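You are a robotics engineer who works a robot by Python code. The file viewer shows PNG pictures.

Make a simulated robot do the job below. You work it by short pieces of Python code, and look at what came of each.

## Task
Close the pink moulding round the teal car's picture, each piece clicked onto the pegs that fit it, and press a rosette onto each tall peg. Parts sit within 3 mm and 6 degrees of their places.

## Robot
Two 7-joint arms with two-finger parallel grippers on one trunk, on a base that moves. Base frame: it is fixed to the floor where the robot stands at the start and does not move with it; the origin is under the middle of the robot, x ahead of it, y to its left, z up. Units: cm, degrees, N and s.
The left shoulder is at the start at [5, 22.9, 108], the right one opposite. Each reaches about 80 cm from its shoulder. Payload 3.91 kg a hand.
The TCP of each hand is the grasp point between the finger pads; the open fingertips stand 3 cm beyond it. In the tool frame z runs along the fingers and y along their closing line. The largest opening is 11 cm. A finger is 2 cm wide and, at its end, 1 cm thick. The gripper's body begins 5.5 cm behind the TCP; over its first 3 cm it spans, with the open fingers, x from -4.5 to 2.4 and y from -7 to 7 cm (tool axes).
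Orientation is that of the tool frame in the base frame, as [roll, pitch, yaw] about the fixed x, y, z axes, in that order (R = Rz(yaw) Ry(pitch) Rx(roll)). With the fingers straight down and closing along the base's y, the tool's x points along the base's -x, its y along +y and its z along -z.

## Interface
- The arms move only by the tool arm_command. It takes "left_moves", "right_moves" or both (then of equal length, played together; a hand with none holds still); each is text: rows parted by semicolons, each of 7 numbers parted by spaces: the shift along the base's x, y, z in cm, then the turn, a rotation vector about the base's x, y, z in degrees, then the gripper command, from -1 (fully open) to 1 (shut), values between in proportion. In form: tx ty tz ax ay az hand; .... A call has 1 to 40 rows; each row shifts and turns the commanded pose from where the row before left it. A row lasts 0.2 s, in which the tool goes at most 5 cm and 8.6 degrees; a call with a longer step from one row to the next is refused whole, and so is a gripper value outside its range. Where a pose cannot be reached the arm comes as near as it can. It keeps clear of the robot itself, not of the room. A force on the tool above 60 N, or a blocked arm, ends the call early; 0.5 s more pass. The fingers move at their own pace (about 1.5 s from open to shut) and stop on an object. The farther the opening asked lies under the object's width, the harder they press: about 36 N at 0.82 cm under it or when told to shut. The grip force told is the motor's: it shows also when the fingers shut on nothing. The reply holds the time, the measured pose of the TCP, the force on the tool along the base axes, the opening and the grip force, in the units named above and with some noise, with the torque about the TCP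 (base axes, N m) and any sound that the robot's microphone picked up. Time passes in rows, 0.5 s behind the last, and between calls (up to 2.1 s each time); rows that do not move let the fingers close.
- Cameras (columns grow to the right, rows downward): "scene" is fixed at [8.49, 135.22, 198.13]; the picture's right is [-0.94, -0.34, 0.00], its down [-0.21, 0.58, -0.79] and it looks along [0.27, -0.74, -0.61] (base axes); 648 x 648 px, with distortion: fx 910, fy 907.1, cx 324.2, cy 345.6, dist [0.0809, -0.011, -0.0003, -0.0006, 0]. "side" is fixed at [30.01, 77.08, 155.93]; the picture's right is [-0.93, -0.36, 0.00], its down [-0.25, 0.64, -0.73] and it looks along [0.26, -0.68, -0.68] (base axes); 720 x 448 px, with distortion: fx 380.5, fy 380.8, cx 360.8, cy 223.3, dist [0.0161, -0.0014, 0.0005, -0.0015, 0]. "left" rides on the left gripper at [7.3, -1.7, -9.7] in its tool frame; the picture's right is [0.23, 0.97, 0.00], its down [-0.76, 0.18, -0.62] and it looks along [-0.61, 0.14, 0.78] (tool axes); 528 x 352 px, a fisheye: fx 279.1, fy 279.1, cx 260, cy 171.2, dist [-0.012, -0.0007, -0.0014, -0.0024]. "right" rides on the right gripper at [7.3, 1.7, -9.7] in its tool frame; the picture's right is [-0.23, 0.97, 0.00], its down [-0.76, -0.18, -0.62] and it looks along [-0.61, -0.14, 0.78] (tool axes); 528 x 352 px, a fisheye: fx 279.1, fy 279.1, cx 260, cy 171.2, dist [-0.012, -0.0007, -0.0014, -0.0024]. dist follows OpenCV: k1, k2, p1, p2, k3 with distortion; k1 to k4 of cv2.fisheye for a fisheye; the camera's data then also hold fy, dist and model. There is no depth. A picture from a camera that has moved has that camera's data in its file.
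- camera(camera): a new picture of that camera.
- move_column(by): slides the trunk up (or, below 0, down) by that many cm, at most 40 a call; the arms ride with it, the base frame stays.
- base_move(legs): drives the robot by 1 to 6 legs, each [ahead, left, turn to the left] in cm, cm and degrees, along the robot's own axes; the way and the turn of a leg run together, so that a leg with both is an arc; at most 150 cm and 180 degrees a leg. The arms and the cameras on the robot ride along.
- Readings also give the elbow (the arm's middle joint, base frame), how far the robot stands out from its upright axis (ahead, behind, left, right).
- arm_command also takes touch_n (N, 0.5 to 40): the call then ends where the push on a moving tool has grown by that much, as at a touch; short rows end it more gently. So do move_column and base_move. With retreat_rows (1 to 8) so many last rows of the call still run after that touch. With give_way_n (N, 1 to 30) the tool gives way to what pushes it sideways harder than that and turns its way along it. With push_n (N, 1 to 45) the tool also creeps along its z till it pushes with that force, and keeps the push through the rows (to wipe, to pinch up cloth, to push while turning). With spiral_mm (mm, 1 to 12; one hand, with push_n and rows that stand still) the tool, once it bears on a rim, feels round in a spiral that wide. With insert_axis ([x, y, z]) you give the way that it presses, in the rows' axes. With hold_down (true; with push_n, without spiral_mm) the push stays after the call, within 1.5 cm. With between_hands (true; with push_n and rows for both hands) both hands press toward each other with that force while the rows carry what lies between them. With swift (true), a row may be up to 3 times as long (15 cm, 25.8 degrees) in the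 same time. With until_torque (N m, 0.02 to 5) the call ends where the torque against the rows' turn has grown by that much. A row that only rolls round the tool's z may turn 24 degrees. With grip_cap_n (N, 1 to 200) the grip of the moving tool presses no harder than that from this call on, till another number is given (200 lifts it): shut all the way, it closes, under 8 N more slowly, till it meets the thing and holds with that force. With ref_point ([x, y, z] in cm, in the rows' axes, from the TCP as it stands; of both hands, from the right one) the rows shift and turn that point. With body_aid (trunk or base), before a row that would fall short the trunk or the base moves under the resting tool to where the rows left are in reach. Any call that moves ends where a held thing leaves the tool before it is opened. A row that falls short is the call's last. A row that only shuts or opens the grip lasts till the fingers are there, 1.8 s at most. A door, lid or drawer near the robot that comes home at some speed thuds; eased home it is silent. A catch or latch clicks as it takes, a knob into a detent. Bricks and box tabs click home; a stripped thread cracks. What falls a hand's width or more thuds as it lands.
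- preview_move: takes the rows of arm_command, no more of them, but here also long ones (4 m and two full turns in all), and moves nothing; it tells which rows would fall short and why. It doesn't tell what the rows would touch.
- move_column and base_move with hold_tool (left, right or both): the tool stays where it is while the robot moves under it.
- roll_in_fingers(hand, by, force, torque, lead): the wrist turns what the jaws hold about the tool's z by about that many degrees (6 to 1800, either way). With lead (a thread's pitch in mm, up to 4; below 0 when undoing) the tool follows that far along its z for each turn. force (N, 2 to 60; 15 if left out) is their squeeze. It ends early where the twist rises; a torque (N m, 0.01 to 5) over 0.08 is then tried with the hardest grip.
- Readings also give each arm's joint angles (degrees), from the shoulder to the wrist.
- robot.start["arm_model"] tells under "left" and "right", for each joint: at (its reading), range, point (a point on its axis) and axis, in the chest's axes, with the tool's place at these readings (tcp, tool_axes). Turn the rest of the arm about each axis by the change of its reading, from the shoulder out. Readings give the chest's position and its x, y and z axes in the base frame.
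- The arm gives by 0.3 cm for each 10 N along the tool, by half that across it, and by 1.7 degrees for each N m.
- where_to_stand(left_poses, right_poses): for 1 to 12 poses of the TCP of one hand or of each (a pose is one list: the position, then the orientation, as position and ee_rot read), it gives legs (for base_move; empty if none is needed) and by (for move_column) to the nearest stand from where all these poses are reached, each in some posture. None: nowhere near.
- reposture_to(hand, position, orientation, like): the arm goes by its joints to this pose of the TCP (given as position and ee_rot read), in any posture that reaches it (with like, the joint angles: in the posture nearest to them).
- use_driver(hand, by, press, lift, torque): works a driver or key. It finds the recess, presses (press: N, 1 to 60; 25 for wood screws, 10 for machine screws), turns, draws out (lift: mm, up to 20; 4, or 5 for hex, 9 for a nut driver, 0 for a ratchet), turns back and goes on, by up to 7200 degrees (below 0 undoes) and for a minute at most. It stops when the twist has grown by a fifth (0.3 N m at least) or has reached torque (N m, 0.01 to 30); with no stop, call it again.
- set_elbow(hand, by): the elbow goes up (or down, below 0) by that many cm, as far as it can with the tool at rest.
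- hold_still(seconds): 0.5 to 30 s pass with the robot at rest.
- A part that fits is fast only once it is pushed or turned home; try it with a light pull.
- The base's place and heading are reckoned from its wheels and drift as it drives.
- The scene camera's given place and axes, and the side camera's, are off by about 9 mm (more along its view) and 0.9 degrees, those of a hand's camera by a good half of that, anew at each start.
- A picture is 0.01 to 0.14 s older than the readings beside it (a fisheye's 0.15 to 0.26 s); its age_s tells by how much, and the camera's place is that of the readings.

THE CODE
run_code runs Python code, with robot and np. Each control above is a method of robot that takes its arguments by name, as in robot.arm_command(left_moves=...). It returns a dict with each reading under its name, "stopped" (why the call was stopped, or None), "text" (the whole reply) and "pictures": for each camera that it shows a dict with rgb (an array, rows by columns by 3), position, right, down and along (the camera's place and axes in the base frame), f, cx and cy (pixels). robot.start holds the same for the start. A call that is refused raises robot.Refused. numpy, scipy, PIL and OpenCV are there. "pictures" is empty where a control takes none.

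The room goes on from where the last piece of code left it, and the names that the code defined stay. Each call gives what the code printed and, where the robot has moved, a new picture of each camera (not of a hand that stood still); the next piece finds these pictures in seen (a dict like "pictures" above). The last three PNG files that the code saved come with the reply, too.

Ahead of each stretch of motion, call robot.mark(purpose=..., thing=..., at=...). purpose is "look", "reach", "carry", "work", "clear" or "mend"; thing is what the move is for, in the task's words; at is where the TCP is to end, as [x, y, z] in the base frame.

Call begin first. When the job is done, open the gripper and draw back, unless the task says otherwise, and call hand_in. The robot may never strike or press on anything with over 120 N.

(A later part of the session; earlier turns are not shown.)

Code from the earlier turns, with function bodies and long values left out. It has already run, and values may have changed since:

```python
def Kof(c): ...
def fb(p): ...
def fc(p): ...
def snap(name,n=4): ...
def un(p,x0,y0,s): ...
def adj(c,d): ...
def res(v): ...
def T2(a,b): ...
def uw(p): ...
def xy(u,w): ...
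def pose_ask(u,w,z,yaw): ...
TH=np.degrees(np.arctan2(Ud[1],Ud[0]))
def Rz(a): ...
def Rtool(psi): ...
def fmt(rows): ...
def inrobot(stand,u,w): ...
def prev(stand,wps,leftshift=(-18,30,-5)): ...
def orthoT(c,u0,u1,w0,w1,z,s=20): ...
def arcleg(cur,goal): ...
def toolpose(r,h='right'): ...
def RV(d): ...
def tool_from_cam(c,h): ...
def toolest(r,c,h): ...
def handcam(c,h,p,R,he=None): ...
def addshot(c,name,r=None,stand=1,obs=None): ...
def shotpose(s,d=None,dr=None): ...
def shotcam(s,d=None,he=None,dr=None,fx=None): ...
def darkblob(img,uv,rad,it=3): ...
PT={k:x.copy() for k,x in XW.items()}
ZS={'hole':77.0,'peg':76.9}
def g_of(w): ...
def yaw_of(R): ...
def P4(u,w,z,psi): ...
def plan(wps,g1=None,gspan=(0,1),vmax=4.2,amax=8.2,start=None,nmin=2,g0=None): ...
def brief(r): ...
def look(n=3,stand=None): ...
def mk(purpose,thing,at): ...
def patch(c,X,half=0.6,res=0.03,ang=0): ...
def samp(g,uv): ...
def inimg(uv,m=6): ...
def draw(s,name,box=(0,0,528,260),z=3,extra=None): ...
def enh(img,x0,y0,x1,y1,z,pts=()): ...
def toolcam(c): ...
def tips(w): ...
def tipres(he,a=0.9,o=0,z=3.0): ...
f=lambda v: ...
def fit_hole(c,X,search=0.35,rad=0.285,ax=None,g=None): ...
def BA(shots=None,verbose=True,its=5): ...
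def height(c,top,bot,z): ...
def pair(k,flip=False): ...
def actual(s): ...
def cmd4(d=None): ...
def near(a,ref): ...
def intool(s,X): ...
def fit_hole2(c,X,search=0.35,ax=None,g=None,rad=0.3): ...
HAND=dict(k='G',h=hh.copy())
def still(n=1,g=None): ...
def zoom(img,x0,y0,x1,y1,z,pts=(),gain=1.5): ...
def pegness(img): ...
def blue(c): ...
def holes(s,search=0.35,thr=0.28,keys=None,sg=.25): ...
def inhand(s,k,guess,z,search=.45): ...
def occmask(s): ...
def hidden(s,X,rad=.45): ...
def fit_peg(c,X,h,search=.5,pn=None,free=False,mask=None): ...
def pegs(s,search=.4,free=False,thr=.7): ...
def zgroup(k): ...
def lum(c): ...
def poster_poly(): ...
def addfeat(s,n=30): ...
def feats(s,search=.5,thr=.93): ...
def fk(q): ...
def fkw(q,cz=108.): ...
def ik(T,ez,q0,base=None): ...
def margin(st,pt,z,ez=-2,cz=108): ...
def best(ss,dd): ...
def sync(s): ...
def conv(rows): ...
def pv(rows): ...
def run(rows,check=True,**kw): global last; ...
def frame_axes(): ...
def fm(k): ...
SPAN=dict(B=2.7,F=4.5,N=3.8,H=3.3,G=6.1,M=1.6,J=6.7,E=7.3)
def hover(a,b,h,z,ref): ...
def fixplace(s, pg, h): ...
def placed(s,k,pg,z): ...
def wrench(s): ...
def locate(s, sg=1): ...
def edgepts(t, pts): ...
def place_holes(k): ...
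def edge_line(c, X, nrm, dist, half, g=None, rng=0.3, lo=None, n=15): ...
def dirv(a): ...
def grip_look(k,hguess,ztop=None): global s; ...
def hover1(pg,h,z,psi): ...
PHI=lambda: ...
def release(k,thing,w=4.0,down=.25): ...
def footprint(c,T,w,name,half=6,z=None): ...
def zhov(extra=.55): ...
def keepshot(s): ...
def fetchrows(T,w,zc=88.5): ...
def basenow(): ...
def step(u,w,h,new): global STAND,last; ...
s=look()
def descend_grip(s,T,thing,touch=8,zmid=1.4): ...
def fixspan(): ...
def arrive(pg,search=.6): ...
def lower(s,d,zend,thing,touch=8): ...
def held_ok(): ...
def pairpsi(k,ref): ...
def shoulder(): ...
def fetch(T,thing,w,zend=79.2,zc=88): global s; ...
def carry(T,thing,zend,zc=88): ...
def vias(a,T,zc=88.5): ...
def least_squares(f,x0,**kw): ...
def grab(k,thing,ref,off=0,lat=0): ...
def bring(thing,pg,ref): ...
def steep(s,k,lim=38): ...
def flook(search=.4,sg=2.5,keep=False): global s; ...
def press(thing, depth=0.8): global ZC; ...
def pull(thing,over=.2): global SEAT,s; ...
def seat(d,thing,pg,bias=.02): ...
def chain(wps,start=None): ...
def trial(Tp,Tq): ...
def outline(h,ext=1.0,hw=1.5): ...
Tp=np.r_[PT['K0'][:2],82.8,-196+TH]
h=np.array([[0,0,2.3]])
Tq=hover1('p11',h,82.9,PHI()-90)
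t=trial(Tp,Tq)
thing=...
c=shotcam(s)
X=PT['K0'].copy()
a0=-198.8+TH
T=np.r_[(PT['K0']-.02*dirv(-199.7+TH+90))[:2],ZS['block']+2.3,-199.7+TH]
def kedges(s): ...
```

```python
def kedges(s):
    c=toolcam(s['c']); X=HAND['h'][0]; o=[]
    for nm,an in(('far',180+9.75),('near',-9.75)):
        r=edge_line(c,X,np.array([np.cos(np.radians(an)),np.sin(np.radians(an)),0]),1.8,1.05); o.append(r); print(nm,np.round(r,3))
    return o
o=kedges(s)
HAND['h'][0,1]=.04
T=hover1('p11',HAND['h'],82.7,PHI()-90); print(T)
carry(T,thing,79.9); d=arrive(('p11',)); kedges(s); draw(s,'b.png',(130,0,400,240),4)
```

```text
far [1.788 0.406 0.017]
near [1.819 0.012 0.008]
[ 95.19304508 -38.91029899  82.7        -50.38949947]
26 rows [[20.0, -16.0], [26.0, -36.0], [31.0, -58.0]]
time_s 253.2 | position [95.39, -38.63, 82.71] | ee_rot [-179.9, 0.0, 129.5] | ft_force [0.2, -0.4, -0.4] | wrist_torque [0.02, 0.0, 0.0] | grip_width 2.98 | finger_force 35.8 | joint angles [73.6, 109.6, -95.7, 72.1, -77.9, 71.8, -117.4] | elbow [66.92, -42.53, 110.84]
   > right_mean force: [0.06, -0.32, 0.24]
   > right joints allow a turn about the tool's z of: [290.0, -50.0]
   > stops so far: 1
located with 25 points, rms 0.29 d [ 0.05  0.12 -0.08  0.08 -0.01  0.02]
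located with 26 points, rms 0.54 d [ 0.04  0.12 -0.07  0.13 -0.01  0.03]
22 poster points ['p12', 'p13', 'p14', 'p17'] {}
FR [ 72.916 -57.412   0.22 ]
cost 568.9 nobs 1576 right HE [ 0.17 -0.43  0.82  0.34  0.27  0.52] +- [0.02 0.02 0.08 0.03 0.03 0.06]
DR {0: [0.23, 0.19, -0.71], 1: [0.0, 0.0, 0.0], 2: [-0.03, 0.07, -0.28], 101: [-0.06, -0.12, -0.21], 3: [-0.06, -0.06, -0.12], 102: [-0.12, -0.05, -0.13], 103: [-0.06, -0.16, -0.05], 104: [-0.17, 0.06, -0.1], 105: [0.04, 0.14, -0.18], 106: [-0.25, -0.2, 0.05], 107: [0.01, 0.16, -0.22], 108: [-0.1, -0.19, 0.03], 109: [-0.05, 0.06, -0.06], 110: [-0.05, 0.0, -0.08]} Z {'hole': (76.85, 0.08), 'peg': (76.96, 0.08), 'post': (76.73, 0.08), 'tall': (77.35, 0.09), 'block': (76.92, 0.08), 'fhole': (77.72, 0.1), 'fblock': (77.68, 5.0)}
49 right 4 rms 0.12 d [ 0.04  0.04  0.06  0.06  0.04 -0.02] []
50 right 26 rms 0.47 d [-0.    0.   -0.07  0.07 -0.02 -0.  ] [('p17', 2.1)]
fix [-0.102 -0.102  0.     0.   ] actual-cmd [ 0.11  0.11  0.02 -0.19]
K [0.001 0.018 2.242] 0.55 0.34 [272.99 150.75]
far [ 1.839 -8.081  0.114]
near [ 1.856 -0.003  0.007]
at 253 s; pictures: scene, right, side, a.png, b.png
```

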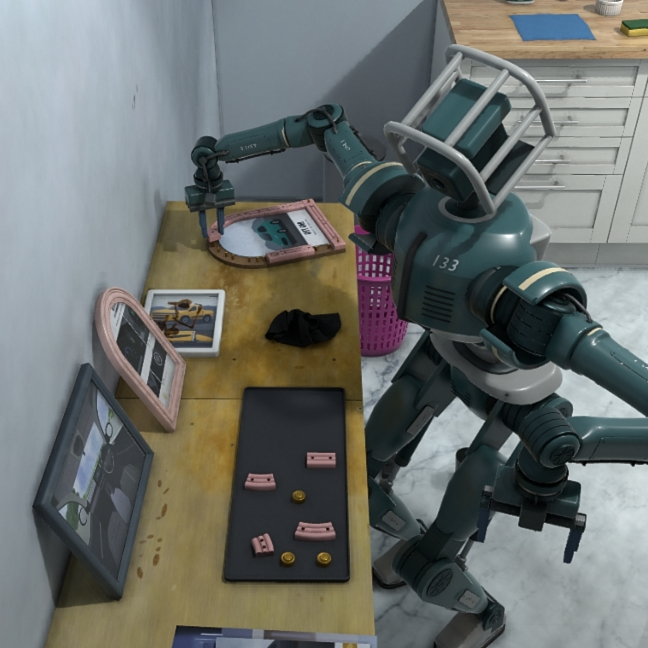

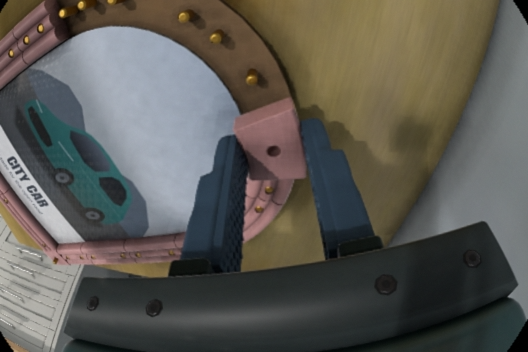

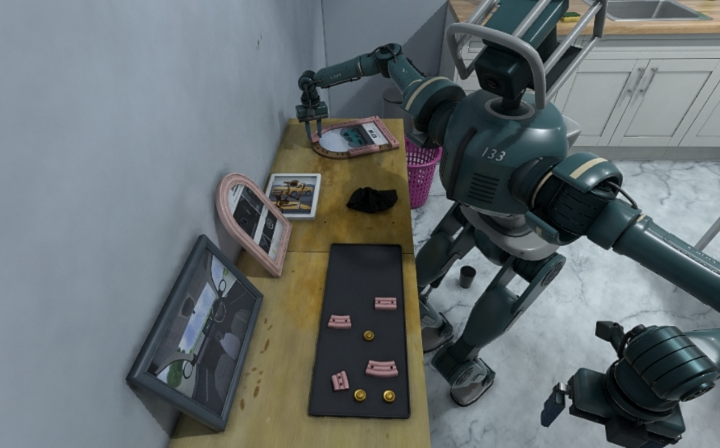

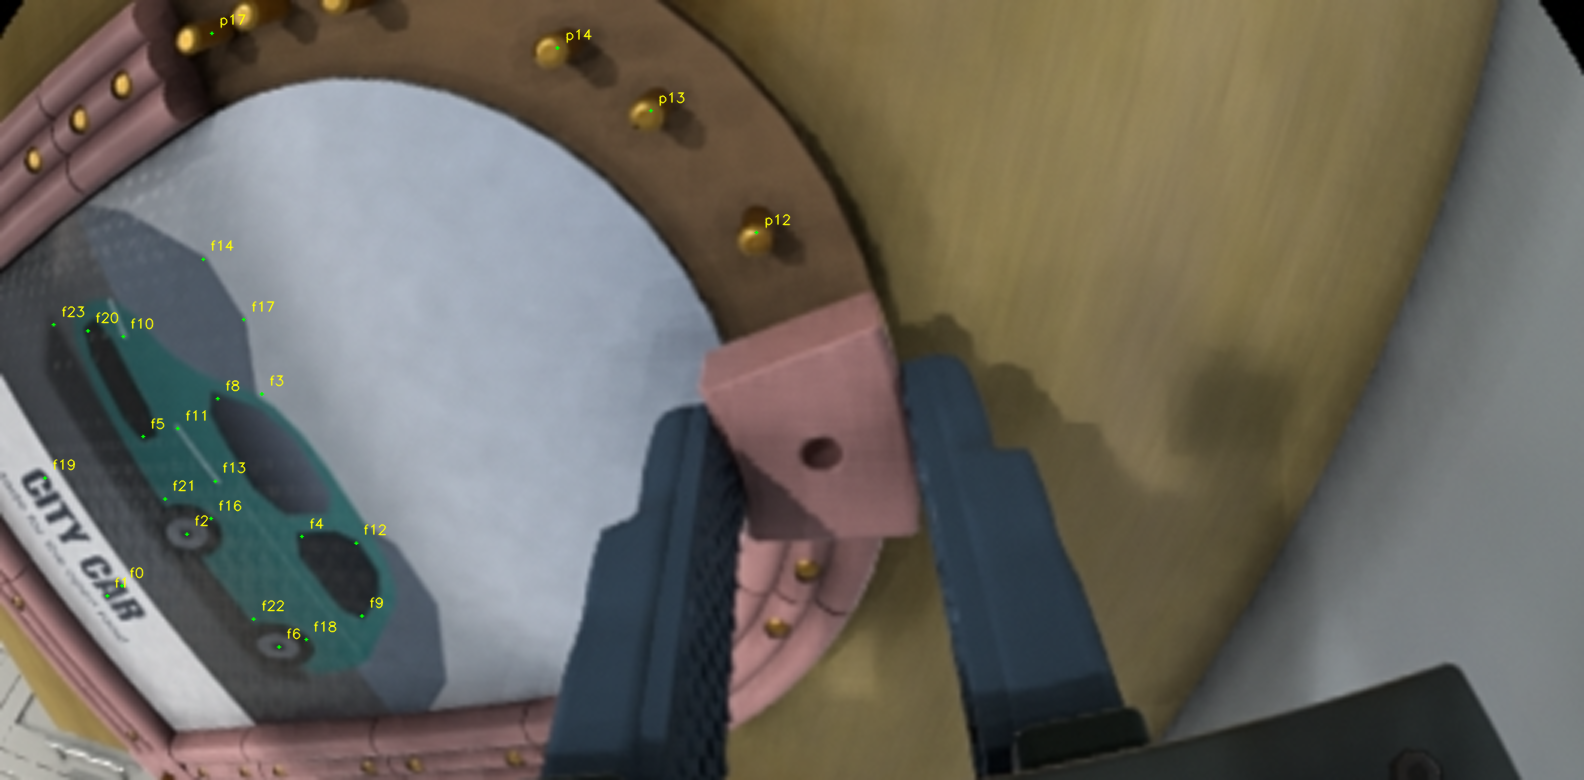

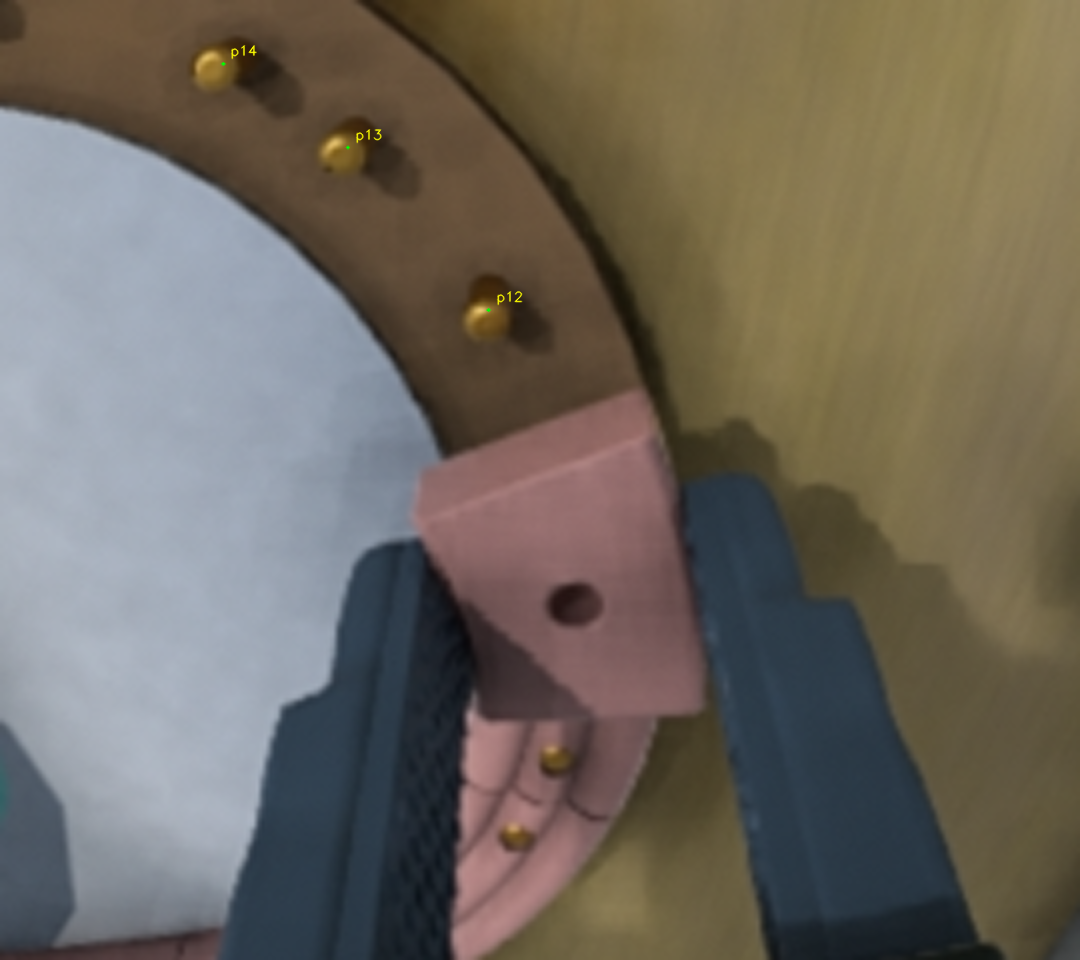

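```python
HAND['h'][0,:2]=(-.005,.018)
d=fixplace(s,('p11',),HAND['h']); d[3]=near(PHI()-90-actual(s)[3],0)+.1; print(d)
ok=seat(d,thing,('p11',),bias=-.02); print(ok)
```

```text
[-0.05593299 -0.12438697  0.          0.29191141]
time_s 255.8 | position [95.15, -38.69, 79.95] | ee_rot [179.9, -0.4, 129.9] | ft_force [1.4, 0.0, 1.6] | wrist_torque [-0.01, 0.01, 0.01] | grip_width 2.98 | finger_force 35.8 | joint angles [74.0, 108.1, -100.5, 70.6, -75.6, 67.7, -119.1] | elbow [67.41, -42.46, 110.0]
   > right joints allow a turn about the tool's z of: [290.0, -50.0]
   > stops so far: 1
located with 23 points, rms 0.63 d [ 0.04  0.09  0.01 -0.05  0.01  0.06]
located with 23 points, rms 0.51 d [ 0.04  0.09  0.01 -0.04  0.    0.06]
19 poster points ['p12', 'p13', 'p14', 'p17'] {}
lowered to 80.06 (wanted 80.04) fix [ 0.063 -0.045  0.     0.   ]
time_s 257.1 | position [95.39, -38.7, 79.94] | ee_rot [179.9, -0.1, 129.9] | ft_force [3.5, -3.8, 18.9] | wrist_torque [-0.17, 0.15, 0.12] | grip_width 2.98 | finger_force 36.2 | joint angles [73.8, 107.7, -100.9, 70.1, -75.2, 67.2, -119.3] | elbow [67.7, -42.2, 109.78]
   > right_mean force: [3.52, -2.31, 19.69]
   > right joints allow a turn about the tool's z of: [290.0, -50.0]
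   > heard: snap
   > stops so far: 1
located with 23 points, rms 0.53 d [-0.05  0.05 -0.06  0.02  0.07  0.04]
located with 23 points, rms 0.52 d [-0.05  0.05 -0.06  0.02  0.08  0.04]
19 poster points ['p12', 'p13', 'p14', 'p17'] {}
F tool [ -5.1   0.3 -18.9] contact at x,y [ 0.63 -1.23]
top of the piece at 77.71
time_s 258.6 | position [95.23, -38.65, 79.9] | ee_rot [179.9, -0.1, 130.2] | ft_force [0.1, -0.5, -2.5] | wrist_torque [-0.12, -0.1, 0.04] | grip_width 2.98 | finger_force 36.0 | joint angles [73.5, 108.2, -100.3, 70.9, -75.5, 67.4, -119.0] | elbow [67.55, -42.08, 110.11]
   > right_mean force: [1.52, -0.34, -2.24]
   > right joints allow a turn about the tool's z of: [290.0, -50.0]
   > stops so far: 1
located with 23 points, rms 0.64 d [ 0.07  0.01 -0.03  0.04  0.15 -0.17]
located with 23 points, rms 0.64 d [ 0.07  0.01 -0.03  0.04  0.15 -0.17]
19 poster points ['p12', 'p13', 'p14', 'p17'] {}
hand rose -0.02 by the readings, 0.00 against the board
pull -2.24
True
at 259 s; pictures: scene, right, side, b.png
```

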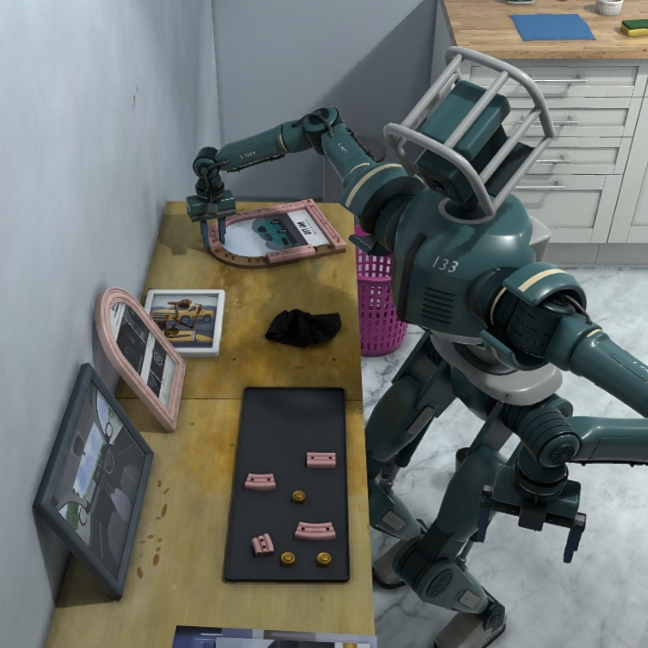

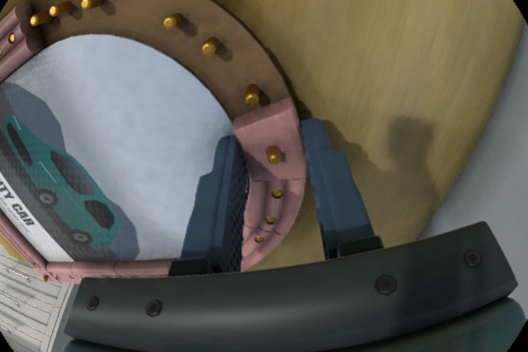

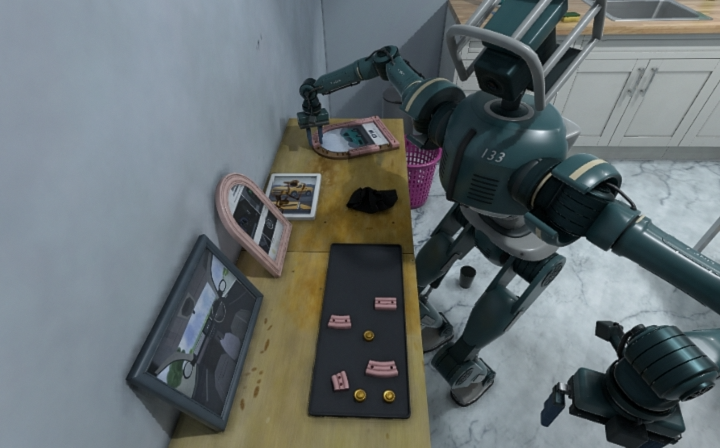

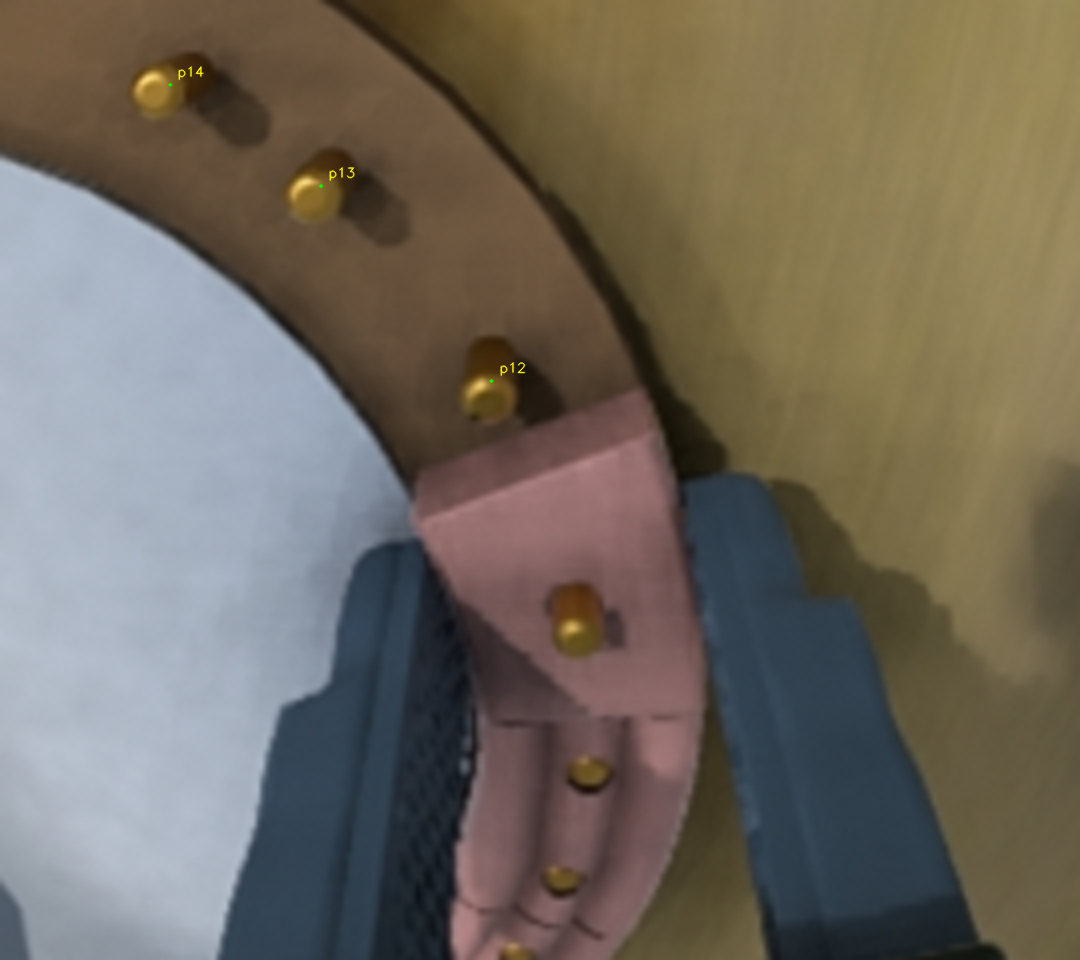

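```python
m,a_,fl=pairpsi('I',TH); Tp=np.r_[(m+.09*dirv(a_+90))[:2],82.8,a_]
h=np.array([[-1.475,-.09,2.3],[1.475,-.09,2.3]]); Tq=hover('p12','p13',h,81.7,-27)
print(np.round(Tp,1),np.round(Tq,1),np.round(uw(Tq),2)); t=trial(Tp,Tq); print(t)
if t=='every row is in reach':
    release('K',thing,3.8,.2)
    thing='arc left of the keystone'
    fetch(Tp,thing,4.3)
```

```text
[55.1 31.2 82.8 18.4] [ 91.9 -36.3  81.7 -27. ] [ 32.46 -64.56]
every row is in reach
time_s 259.2 | position [95.23, -38.84, 79.68] | ee_rot [179.9, -0.1, 130.2] | ft_force [0.0, 0.1, 0.3] | wrist_torque [-0.01, -0.01, -0.02] | grip_width 3.75 | finger_force 0.0 | joint angles [73.4, 108.0, -100.5, 70.8, -75.4, 67.2, -119.1] | elbow [67.55, -42.08, 110.11]
   > right joints allow a turn about the tool's z of: [290.0, -50.0]
   > stops so far: 1
24 rows [[33.0, -58.0], [29.0, -36.0], [25.0, -16.0]]
time_s 264.5 | position [54.94, 31.33, 82.72] | ee_rot [-179.8, -0.5, -161.3] | ft_force [-0.4, 0.2, -0.3] | wrist_torque [-0.02, -0.02, -0.02] | grip_width 4.21 | finger_force 0.1 | joint angles [77.8, 7.5, -85.0, 77.8, -102.1, 90.8, -77.3] | elbow [69.17, 5.01, 101.63]
   > right_mean force: [-0.06, 0.33, -0.42]
   > right joints allow a turn about the tool's z of: [260.0, -90.0]
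   > stops so far: 1
{'I0': (0.59, [0.05, 0.02]), 'I1': (0.6, [0.04, 0.02]), 'Q0': (0.58, [0.03, 0.02]), 'Q1': (0.58, [0.03, 0.02])}
FR [ 72.915 -57.412   0.218]
cost 569.3 nobs 1584 right HE [ 0.17 -0.43  0.83  0.34  0.27  0.52] +- [0.02 0.02 0.08 0.03 0.03 0.06]
DR {0: [0.23, 0.19, -0.71], 1: [0.0, 0.0, 0.0], 2: [-0.03, 0.07, -0.28], 101: [-0.06, -0.12, -0.21], 3: [-0.06, -0.06, -0.12], 102: [-0.12, -0.05, -0.13], 103: [-0.07, -0.16, -0.05], 104: [-0.17, 0.06, -0.1], 105: [0.04, 0.14, -0.18], 106: [-0.25, -0.2, 0.05], 107: [0.01, 0.16, -0.22], 108: [-0.1, -0.19, 0.03], 109: [-0.05, 0.05, -0.06], 110: [-0.05, 0.0, -0.08]} Z {'hole': (76.85, 0.08), 'peg': (76.96, 0.08), 'post': (76.73, 0.08), 'tall': (77.35, 0.09), 'block': (76.92, 0.08), 'fhole': (77.72, 0.1), 'fblock': (77.68, 5.0)}
50 right 26 rms 0.47 d [-0.    0.   -0.07  0.07 -0.02 -0.  ] [('p17', 2.1)]
51 right 4 rms 0.05 d [-0.03 -0.01 -0.01  0.01  0.01 -0.01] []
at 265 s; pictures: scene, right, side, b.png
```

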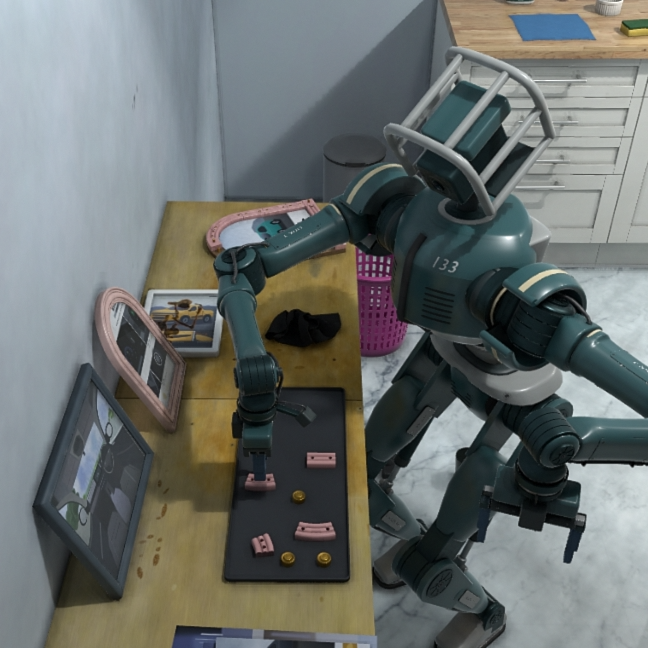

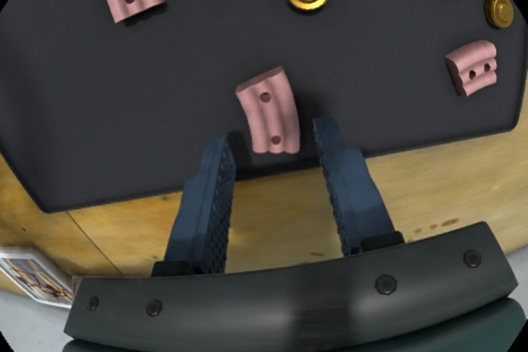

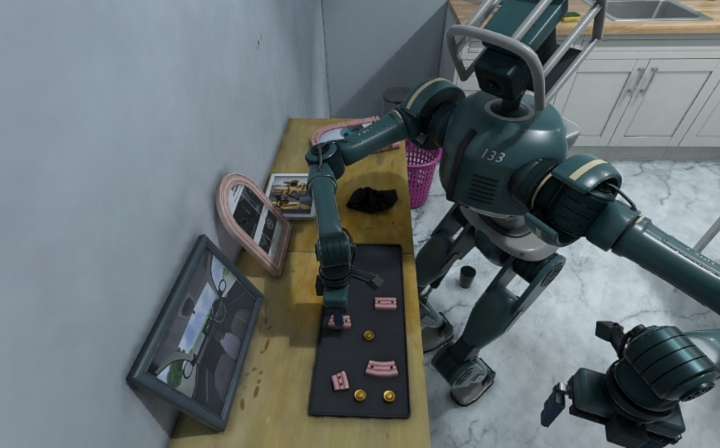

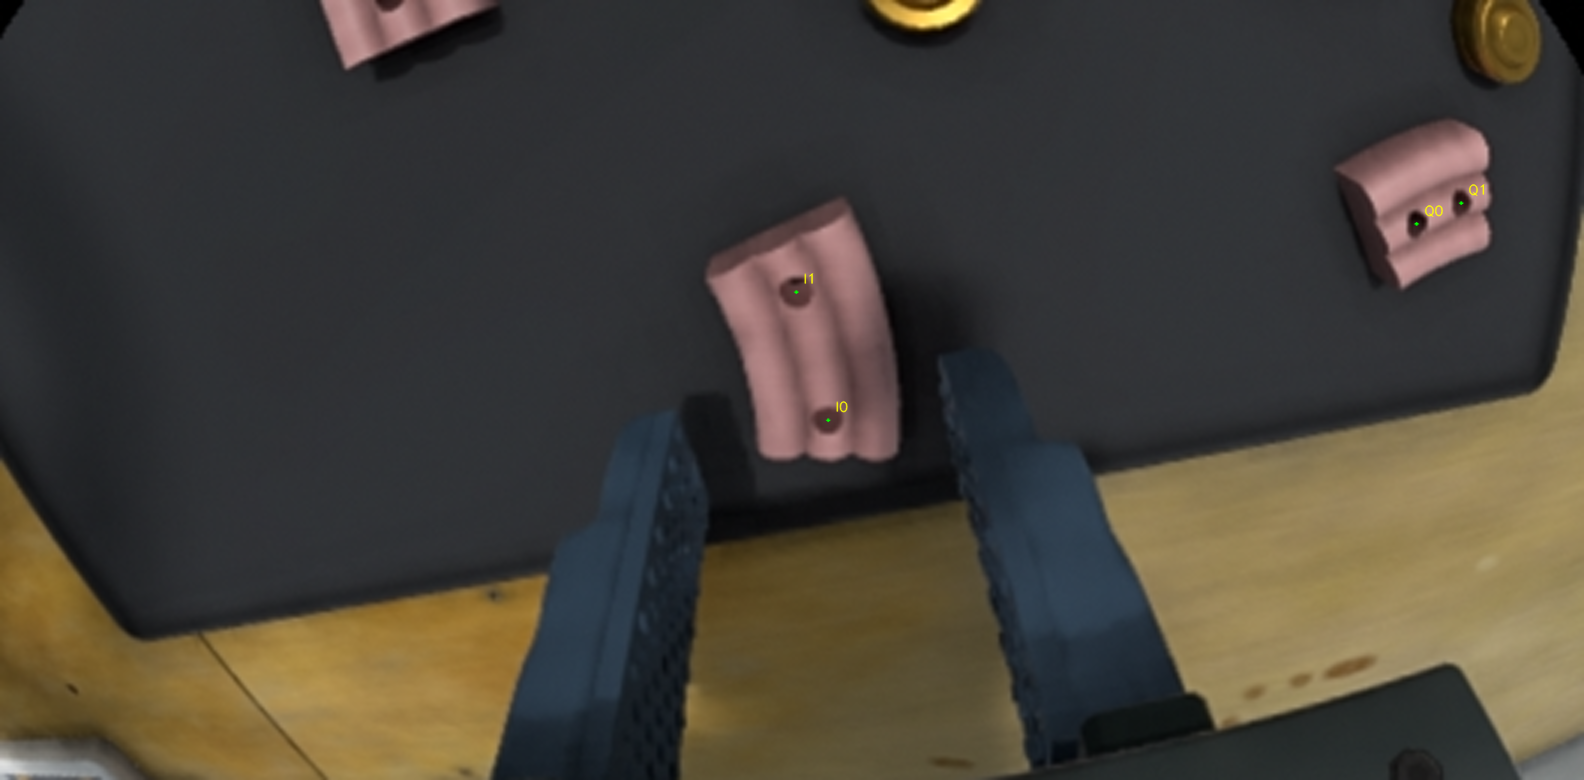

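```python
grab('I',thing,TH,0,.09)
d=bring(thing,('p12','p13'),-27)
```

```text
time_s 267.1 | position [55.09, 31.26, 79.12] | ee_rot [-179.8, -0.5, -161.3] | ft_force [-0.5, -0.1, 0.2] | wrist_torque [0.0, 0.03, -0.01] | grip_width 2.94 | finger_force 35.7 | joint angles [74.9, 7.2, -87.2, 75.7, -104.4, 87.3, -78.4] | elbow [68.65, 4.58, 100.12]
   > right_mean force: [0.35, 0.12, 0.14]
   > right joints allow a turn about the tool's z of: [270.0, -90.0]
   > stops so far: 1
I [-1.537 -0.089  2.367] 0.55 0.32 [277.11 173.72]
I [ 1.435 -0.066  2.367] 0.53 0.32 [264.5  124.46]
1 landmarks; d [ 0.05 -0.03 -0.03 -0.01 -0.01 -0.01] span 2.972 2.9502083954774254 actual-cmd [ 0.04 -0.1   0.07  0.23]
[ 91.89 -36.27  81.77 -26.58]
23 rows [[24.0, -16.0], [28.0, -36.0], [31.0, -56.0]]
time_s 272.2 | position [91.95, -35.89, 81.66] | ee_rot [-179.9, -0.3, 153.6] | ft_force [0.3, -0.4, -0.1] | wrist_torque [-0.01, 0.01, 0.01] | grip_width 2.93 | finger_force 36.4 | joint angles [74.4, 113.9, -97.3, 84.6, -81.0, 69.6, -133.2] | elbow [65.02, -43.89, 111.0]
   > right_mean force: [-0.14, 0.34, 0.24]
   > right joints allow a turn about the tool's z of: [310.0, -40.0]
   > stops so far: 1
located with 21 points, rms 0.26 d [ 0.08  0.01 -0.   -0.05  0.1  -0.13]
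located with 21 points, rms 0.27 d [ 0.08  0.01 -0.   -0.05  0.1  -0.13]
19 poster points ['p14', 'p15'] {}
FR [ 72.916 -57.412   0.217]
cost 584.3 nobs 1628 right HE [ 0.17 -0.43  0.83  0.34  0.27  0.52] +- [0.02 0.02 0.08 0.03 0.03 0.06]
DR {0: [0.24, 0.19, -0.71], 1: [0.0, 0.0, 0.0], 2: [-0.03, 0.07, -0.28], 101: [-0.06, -0.12, -0.21], 3: [-0.06, -0.06, -0.12], 102: [-0.12, -0.05, -0.13], 103: [-0.06, -0.16, -0.05], 104: [-0.17, 0.06, -0.1], 105: [0.04, 0.14, -0.18], 106: [-0.25, -0.2, 0.05], 107: [0.0, 0.15, -0.22], 108: [-0.1, -0.19, 0.03], 109: [-0.04, 0.06, -0.06], 110: [-0.04, 0.02, -0.09], 111: [0.1, 0.16, -0.25]} Z {'hole': (76.85, 0.08), 'peg': (76.96, 0.08), 'post': (76.73, 0.08), 'tall': (77.35, 0.09), 'block': (76.92, 0.08), 'fhole': (77.72, 0.1), 'fblock': (77.68, 5.0)}
52 right 1 rms 0.02 d [ 0.05 -0.03 -0.03 -0.01 -0.01 -0.01] []
53 right 21 rms 0.22 d [ 0.    0.    0.02 -0.    0.03 -0.  ] []
fix [-0.074 -0.152  0.     0.067] actual-cmd [ 0.1   0.15  0.01 -0.07]
I [-1.539 -0.088  2.367] 0.54 0.32 [277.14 173.74]
I [ 1.443 -0.077  2.367] 0.53 0.33 [264.25 124.35]
at 272 s; pictures: scene, right, side, b.png, a.png
```

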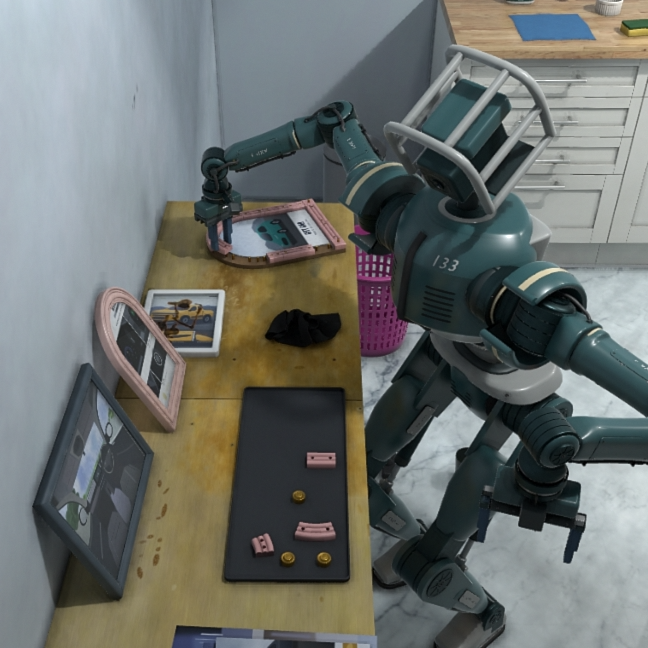

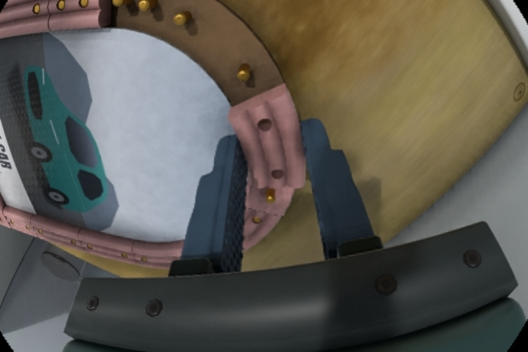

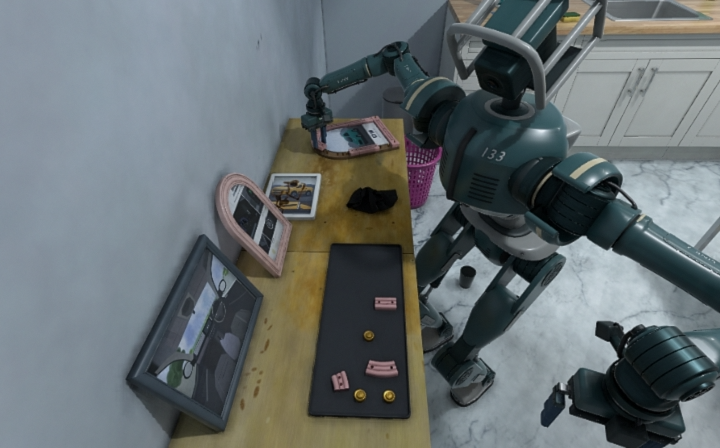

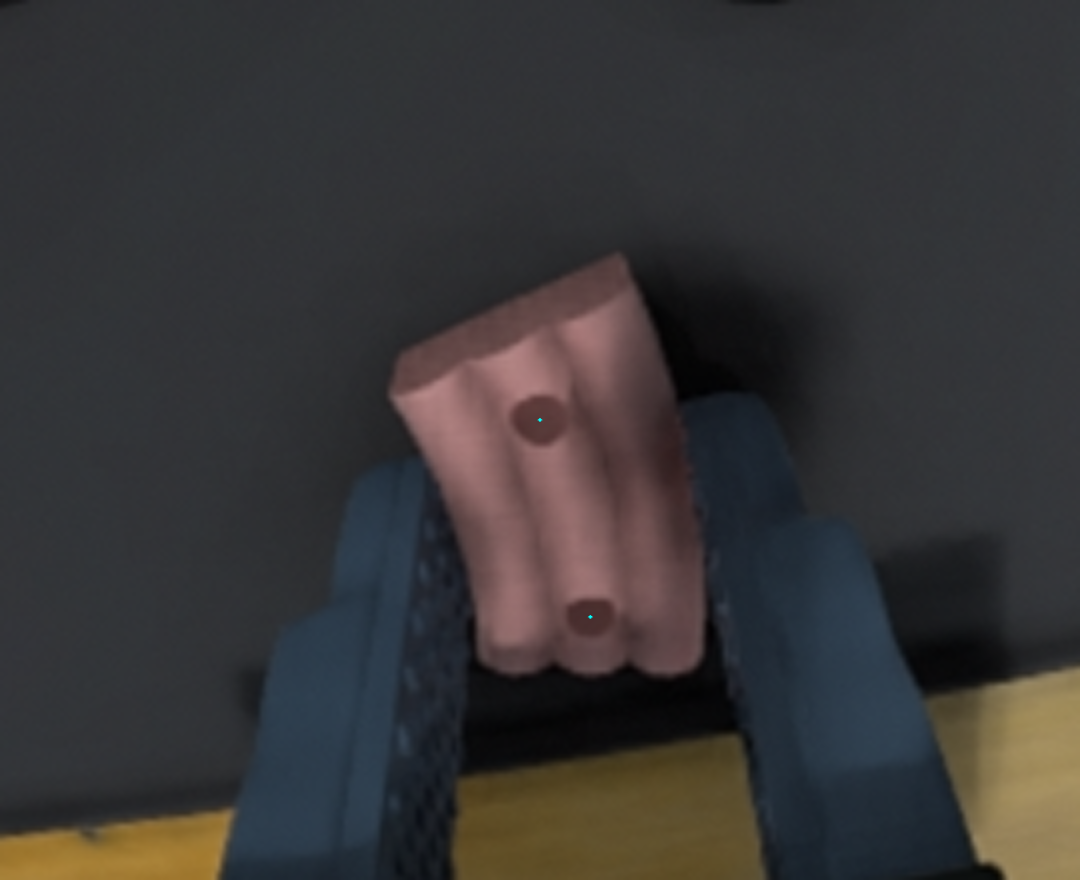

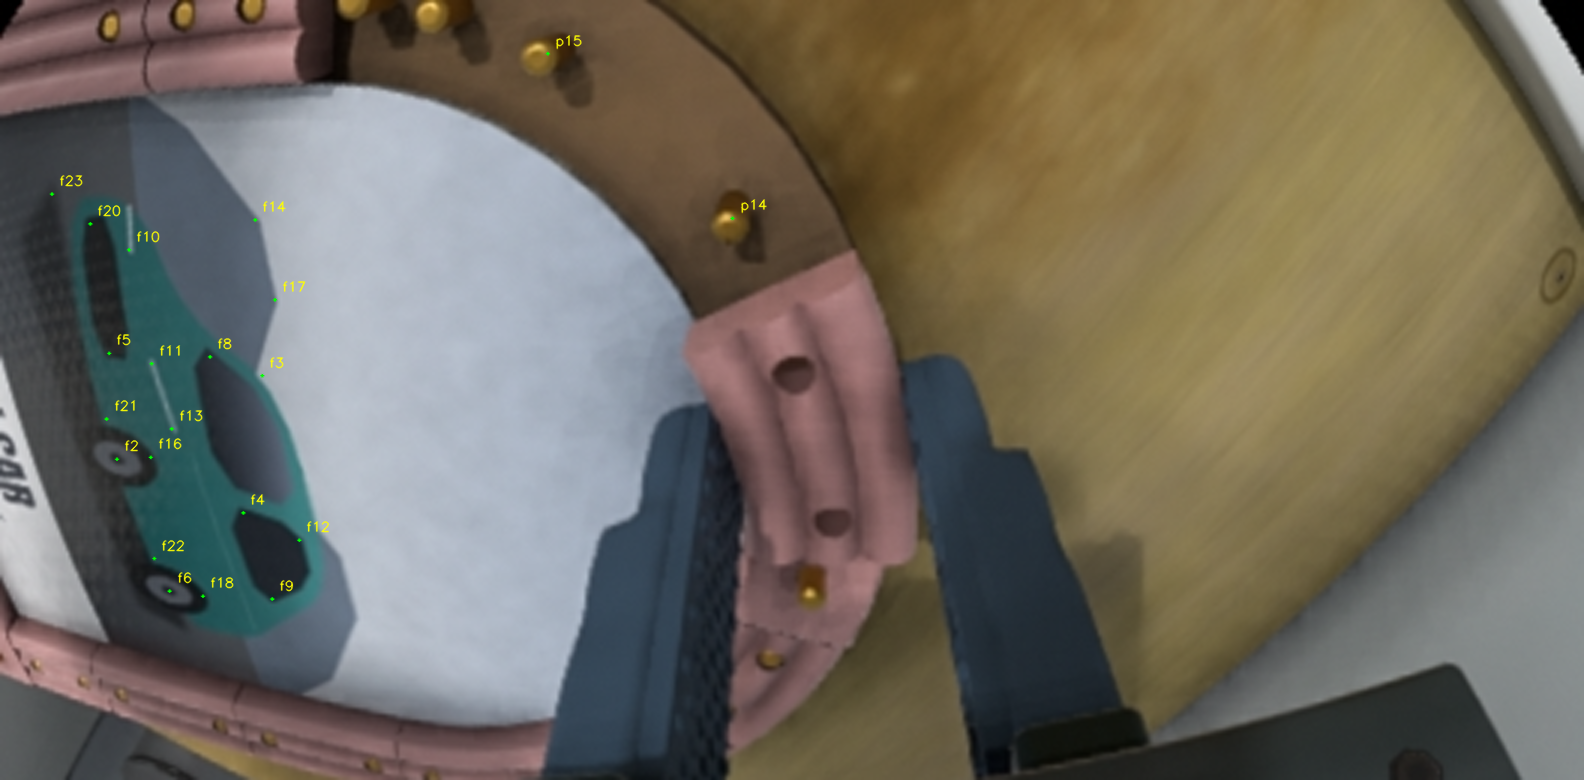

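```python
ok=seat(d,thing,('p12','p13'),bias=-.025); print(ok)
```

```text
time_s 274.0 | position [91.78, -35.97, 80.02] | ee_rot [-179.9, -0.3, 153.6] | ft_force [1.3, -0.2, 0.0] | wrist_torque [0.01, -0.01, 0.02] | grip_width 2.93 | finger_force 36.0 | joint angles [74.1, 112.9, -100.2, 83.8, -80.2, 66.5, -133.5] | elbow [65.17, -44.0, 110.97]
   > right joints allow a turn about the tool's z of: [310.0, -40.0]
   > stops so far: 1
located with 20 points, rms 0.24 d [ 0.1   0.04  0.04  0.01  0.11 -0.11]
located with 20 points, rms 0.24 d [ 0.11  0.04  0.05  0.01  0.11 -0.11]
18 poster points ['p14', 'p15'] {}
lowered to 80.11 (wanted 80.17) fix [ 0.022 -0.038  0.     0.079]
time_s 275.3 | position [91.86, -36.04, 79.88] | ee_rot [-179.5, -0.3, 153.5] | ft_force [-1.5, -1.0, 19.3] | wrist_torque [-0.16, 0.17, 0.05] | grip_width 2.93 | finger_force 35.9 | joint angles [73.8, 112.4, -100.5, 83.2, -80.1, 66.2, -133.6] | elbow [65.82, -43.48, 110.66]
   > right_mean force: [-1.4, -0.58, 18.23]
   > right joints allow a turn about the tool's z of: [310.0, -40.0]
   > heard: snap
   > stops so far: 1
located with 20 points, rms 0.22 d [ 0.11  0.03 -0.06  0.01 -0.01 -0.12]
located with 20 points, rms 0.23 d [ 0.11  0.03 -0.06  0.01 -0.01 -0.12]
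18 poster points ['p14', 'p15'] {}
F tool [  1.   -1.7 -19.3] contact at x,y [ 0.26 -0.87]
top of the piece at 77.59
time_s 276.8 | position [91.86, -36.05, 79.88] | ee_rot [-179.8, -0.4, 153.5] | ft_force [-0.4, 0.7, -3.0] | wrist_torque [-0.08, -0.04, -0.02] | grip_width 2.93 | finger_force 35.9 | joint angles [73.6, 112.8, -100.1, 83.8, -80.2, 66.2, -133.4] | elbow [65.48, -43.48, 110.93]
   > right_mean force: [-0.21, 0.44, -2.61]
   > right joints allow a turn about the tool's z of: [310.0, -40.0]
   > stops so far: 1
located with 20 points, rms 0.23 d [ 0.15 -0.01 -0.04 -0.12  0.01 -0.12]
located with 20 points, rms 0.24 d [ 0.15 -0.01 -0.04 -0.12  0.01 -0.13]
18 poster points ['p14', 'p15'] {}
hand rose -0.01 by the readings, 0.01 against the board
pull -2.61
True
at 277 s; pictures: scene, right, side, b.png
```

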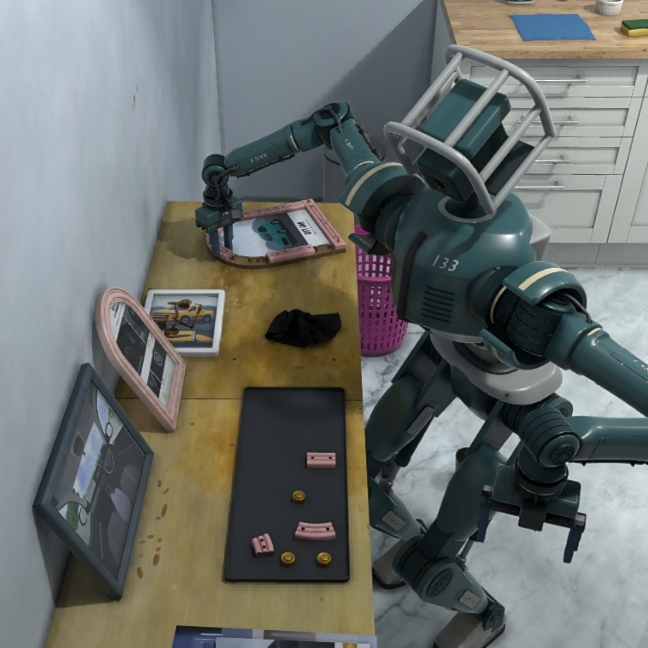

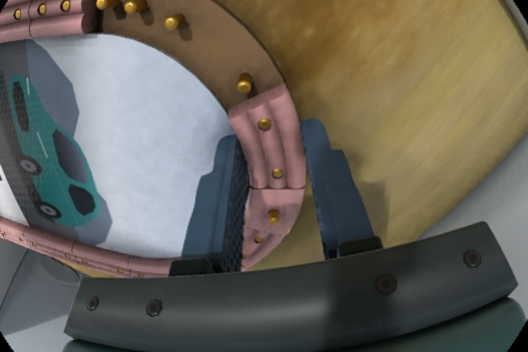

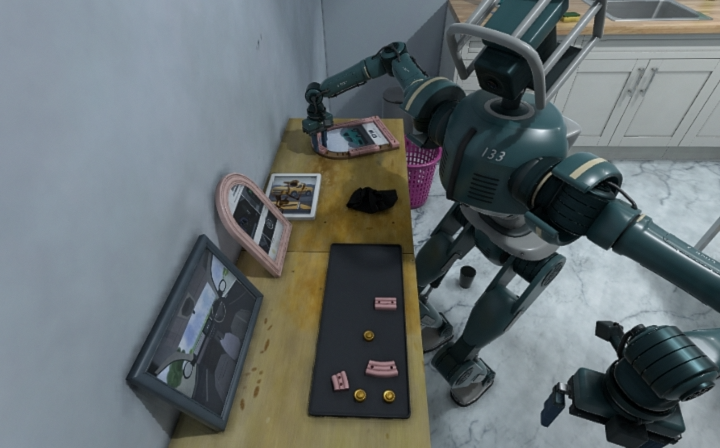

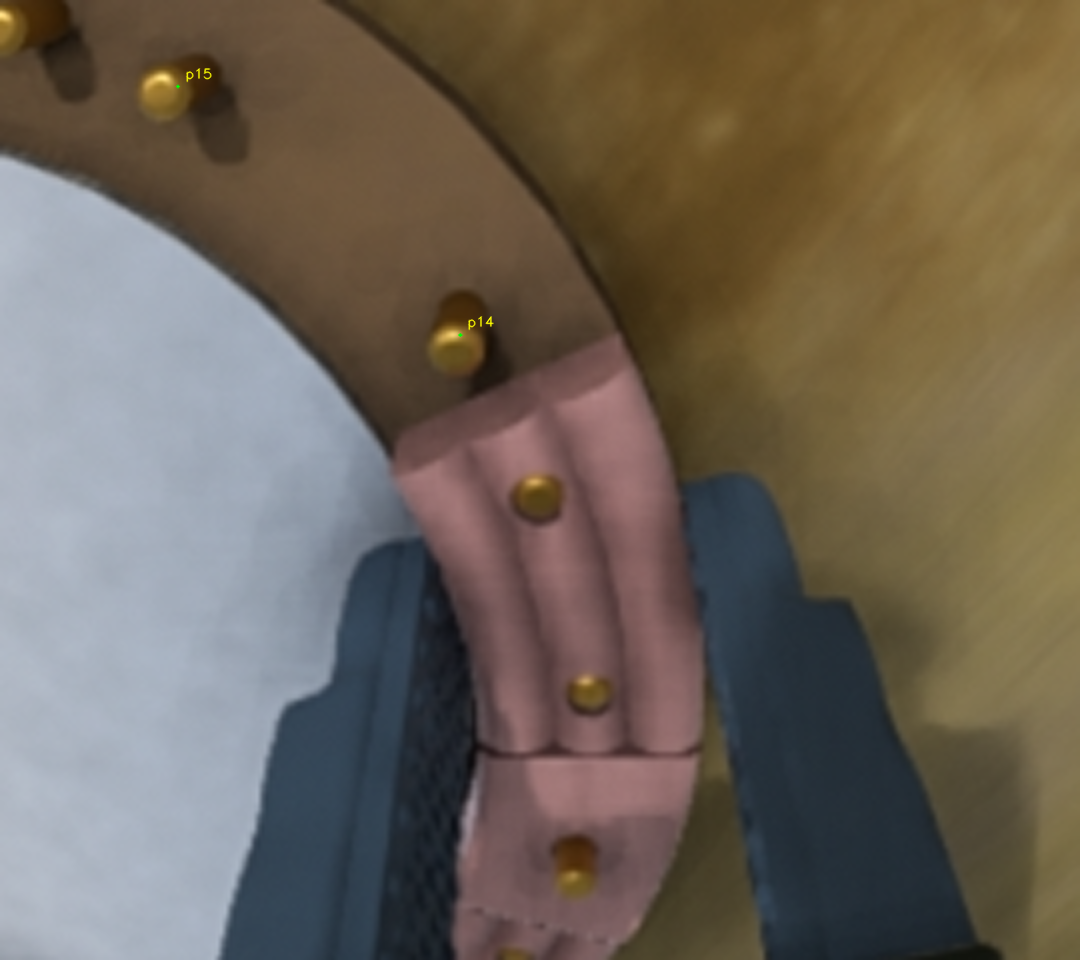

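```python
for k,ref,lat,pg,rq in(('O',0,.2,('p14','p15'),-16),('O',-180,-.2,('p15','p14'),-196),('Q',-253,0,('p16','p17'),11),('Q',-73,0,('p17','p16'),-169),('H',0,0,('p23','p22'),-160)):
    m,a_,fl=pairpsi(k,TH+ref); Tp=np.r_[(m+lat*dirv(a_+90))[:2],82.8,a_]; L=SPAN[k]/2
    h=np.array([[-L,-lat,2.3],[L,-lat,2.3]]); Tq=hover(pg[0],pg[1],h,81.7,rq+TH)
    print(k,ref,np.round(Tp,1),np.round(Tq,1)); print('  ',trial(Tp,Tq)[:700])
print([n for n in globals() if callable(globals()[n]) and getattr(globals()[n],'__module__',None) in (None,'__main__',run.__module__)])
```

```text
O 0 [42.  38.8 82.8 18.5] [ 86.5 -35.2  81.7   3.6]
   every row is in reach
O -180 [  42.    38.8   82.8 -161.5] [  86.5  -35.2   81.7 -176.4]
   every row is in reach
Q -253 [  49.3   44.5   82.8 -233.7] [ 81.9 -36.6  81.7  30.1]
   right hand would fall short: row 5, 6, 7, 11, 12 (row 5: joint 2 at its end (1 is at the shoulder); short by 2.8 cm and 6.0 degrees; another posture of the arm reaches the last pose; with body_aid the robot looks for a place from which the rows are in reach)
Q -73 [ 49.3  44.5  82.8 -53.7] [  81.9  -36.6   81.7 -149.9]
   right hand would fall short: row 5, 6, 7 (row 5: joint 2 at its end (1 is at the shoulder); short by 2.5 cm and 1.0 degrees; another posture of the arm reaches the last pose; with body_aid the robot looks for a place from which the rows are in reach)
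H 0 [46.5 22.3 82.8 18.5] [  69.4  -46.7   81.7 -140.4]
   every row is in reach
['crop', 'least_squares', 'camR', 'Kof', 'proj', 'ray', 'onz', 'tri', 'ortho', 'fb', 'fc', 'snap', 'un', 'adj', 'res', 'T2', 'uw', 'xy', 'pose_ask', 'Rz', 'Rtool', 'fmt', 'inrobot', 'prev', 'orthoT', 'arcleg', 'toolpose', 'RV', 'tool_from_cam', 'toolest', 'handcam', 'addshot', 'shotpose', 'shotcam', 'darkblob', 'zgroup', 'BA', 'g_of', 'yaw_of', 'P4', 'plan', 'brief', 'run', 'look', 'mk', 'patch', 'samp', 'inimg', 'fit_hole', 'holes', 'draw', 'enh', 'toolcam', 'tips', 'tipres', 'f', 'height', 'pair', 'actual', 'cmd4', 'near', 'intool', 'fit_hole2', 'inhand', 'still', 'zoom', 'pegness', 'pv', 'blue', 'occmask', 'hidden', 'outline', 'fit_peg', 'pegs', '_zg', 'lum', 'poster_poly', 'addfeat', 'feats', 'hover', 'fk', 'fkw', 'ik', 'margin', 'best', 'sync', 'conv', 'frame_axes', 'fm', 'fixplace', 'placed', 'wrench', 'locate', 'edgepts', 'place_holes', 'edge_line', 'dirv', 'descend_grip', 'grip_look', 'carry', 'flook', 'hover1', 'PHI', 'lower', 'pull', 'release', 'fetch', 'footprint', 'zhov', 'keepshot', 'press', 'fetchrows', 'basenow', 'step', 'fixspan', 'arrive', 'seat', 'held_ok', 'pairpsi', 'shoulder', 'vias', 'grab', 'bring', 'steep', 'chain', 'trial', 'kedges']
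at 277 s; pictures: scene, side
```

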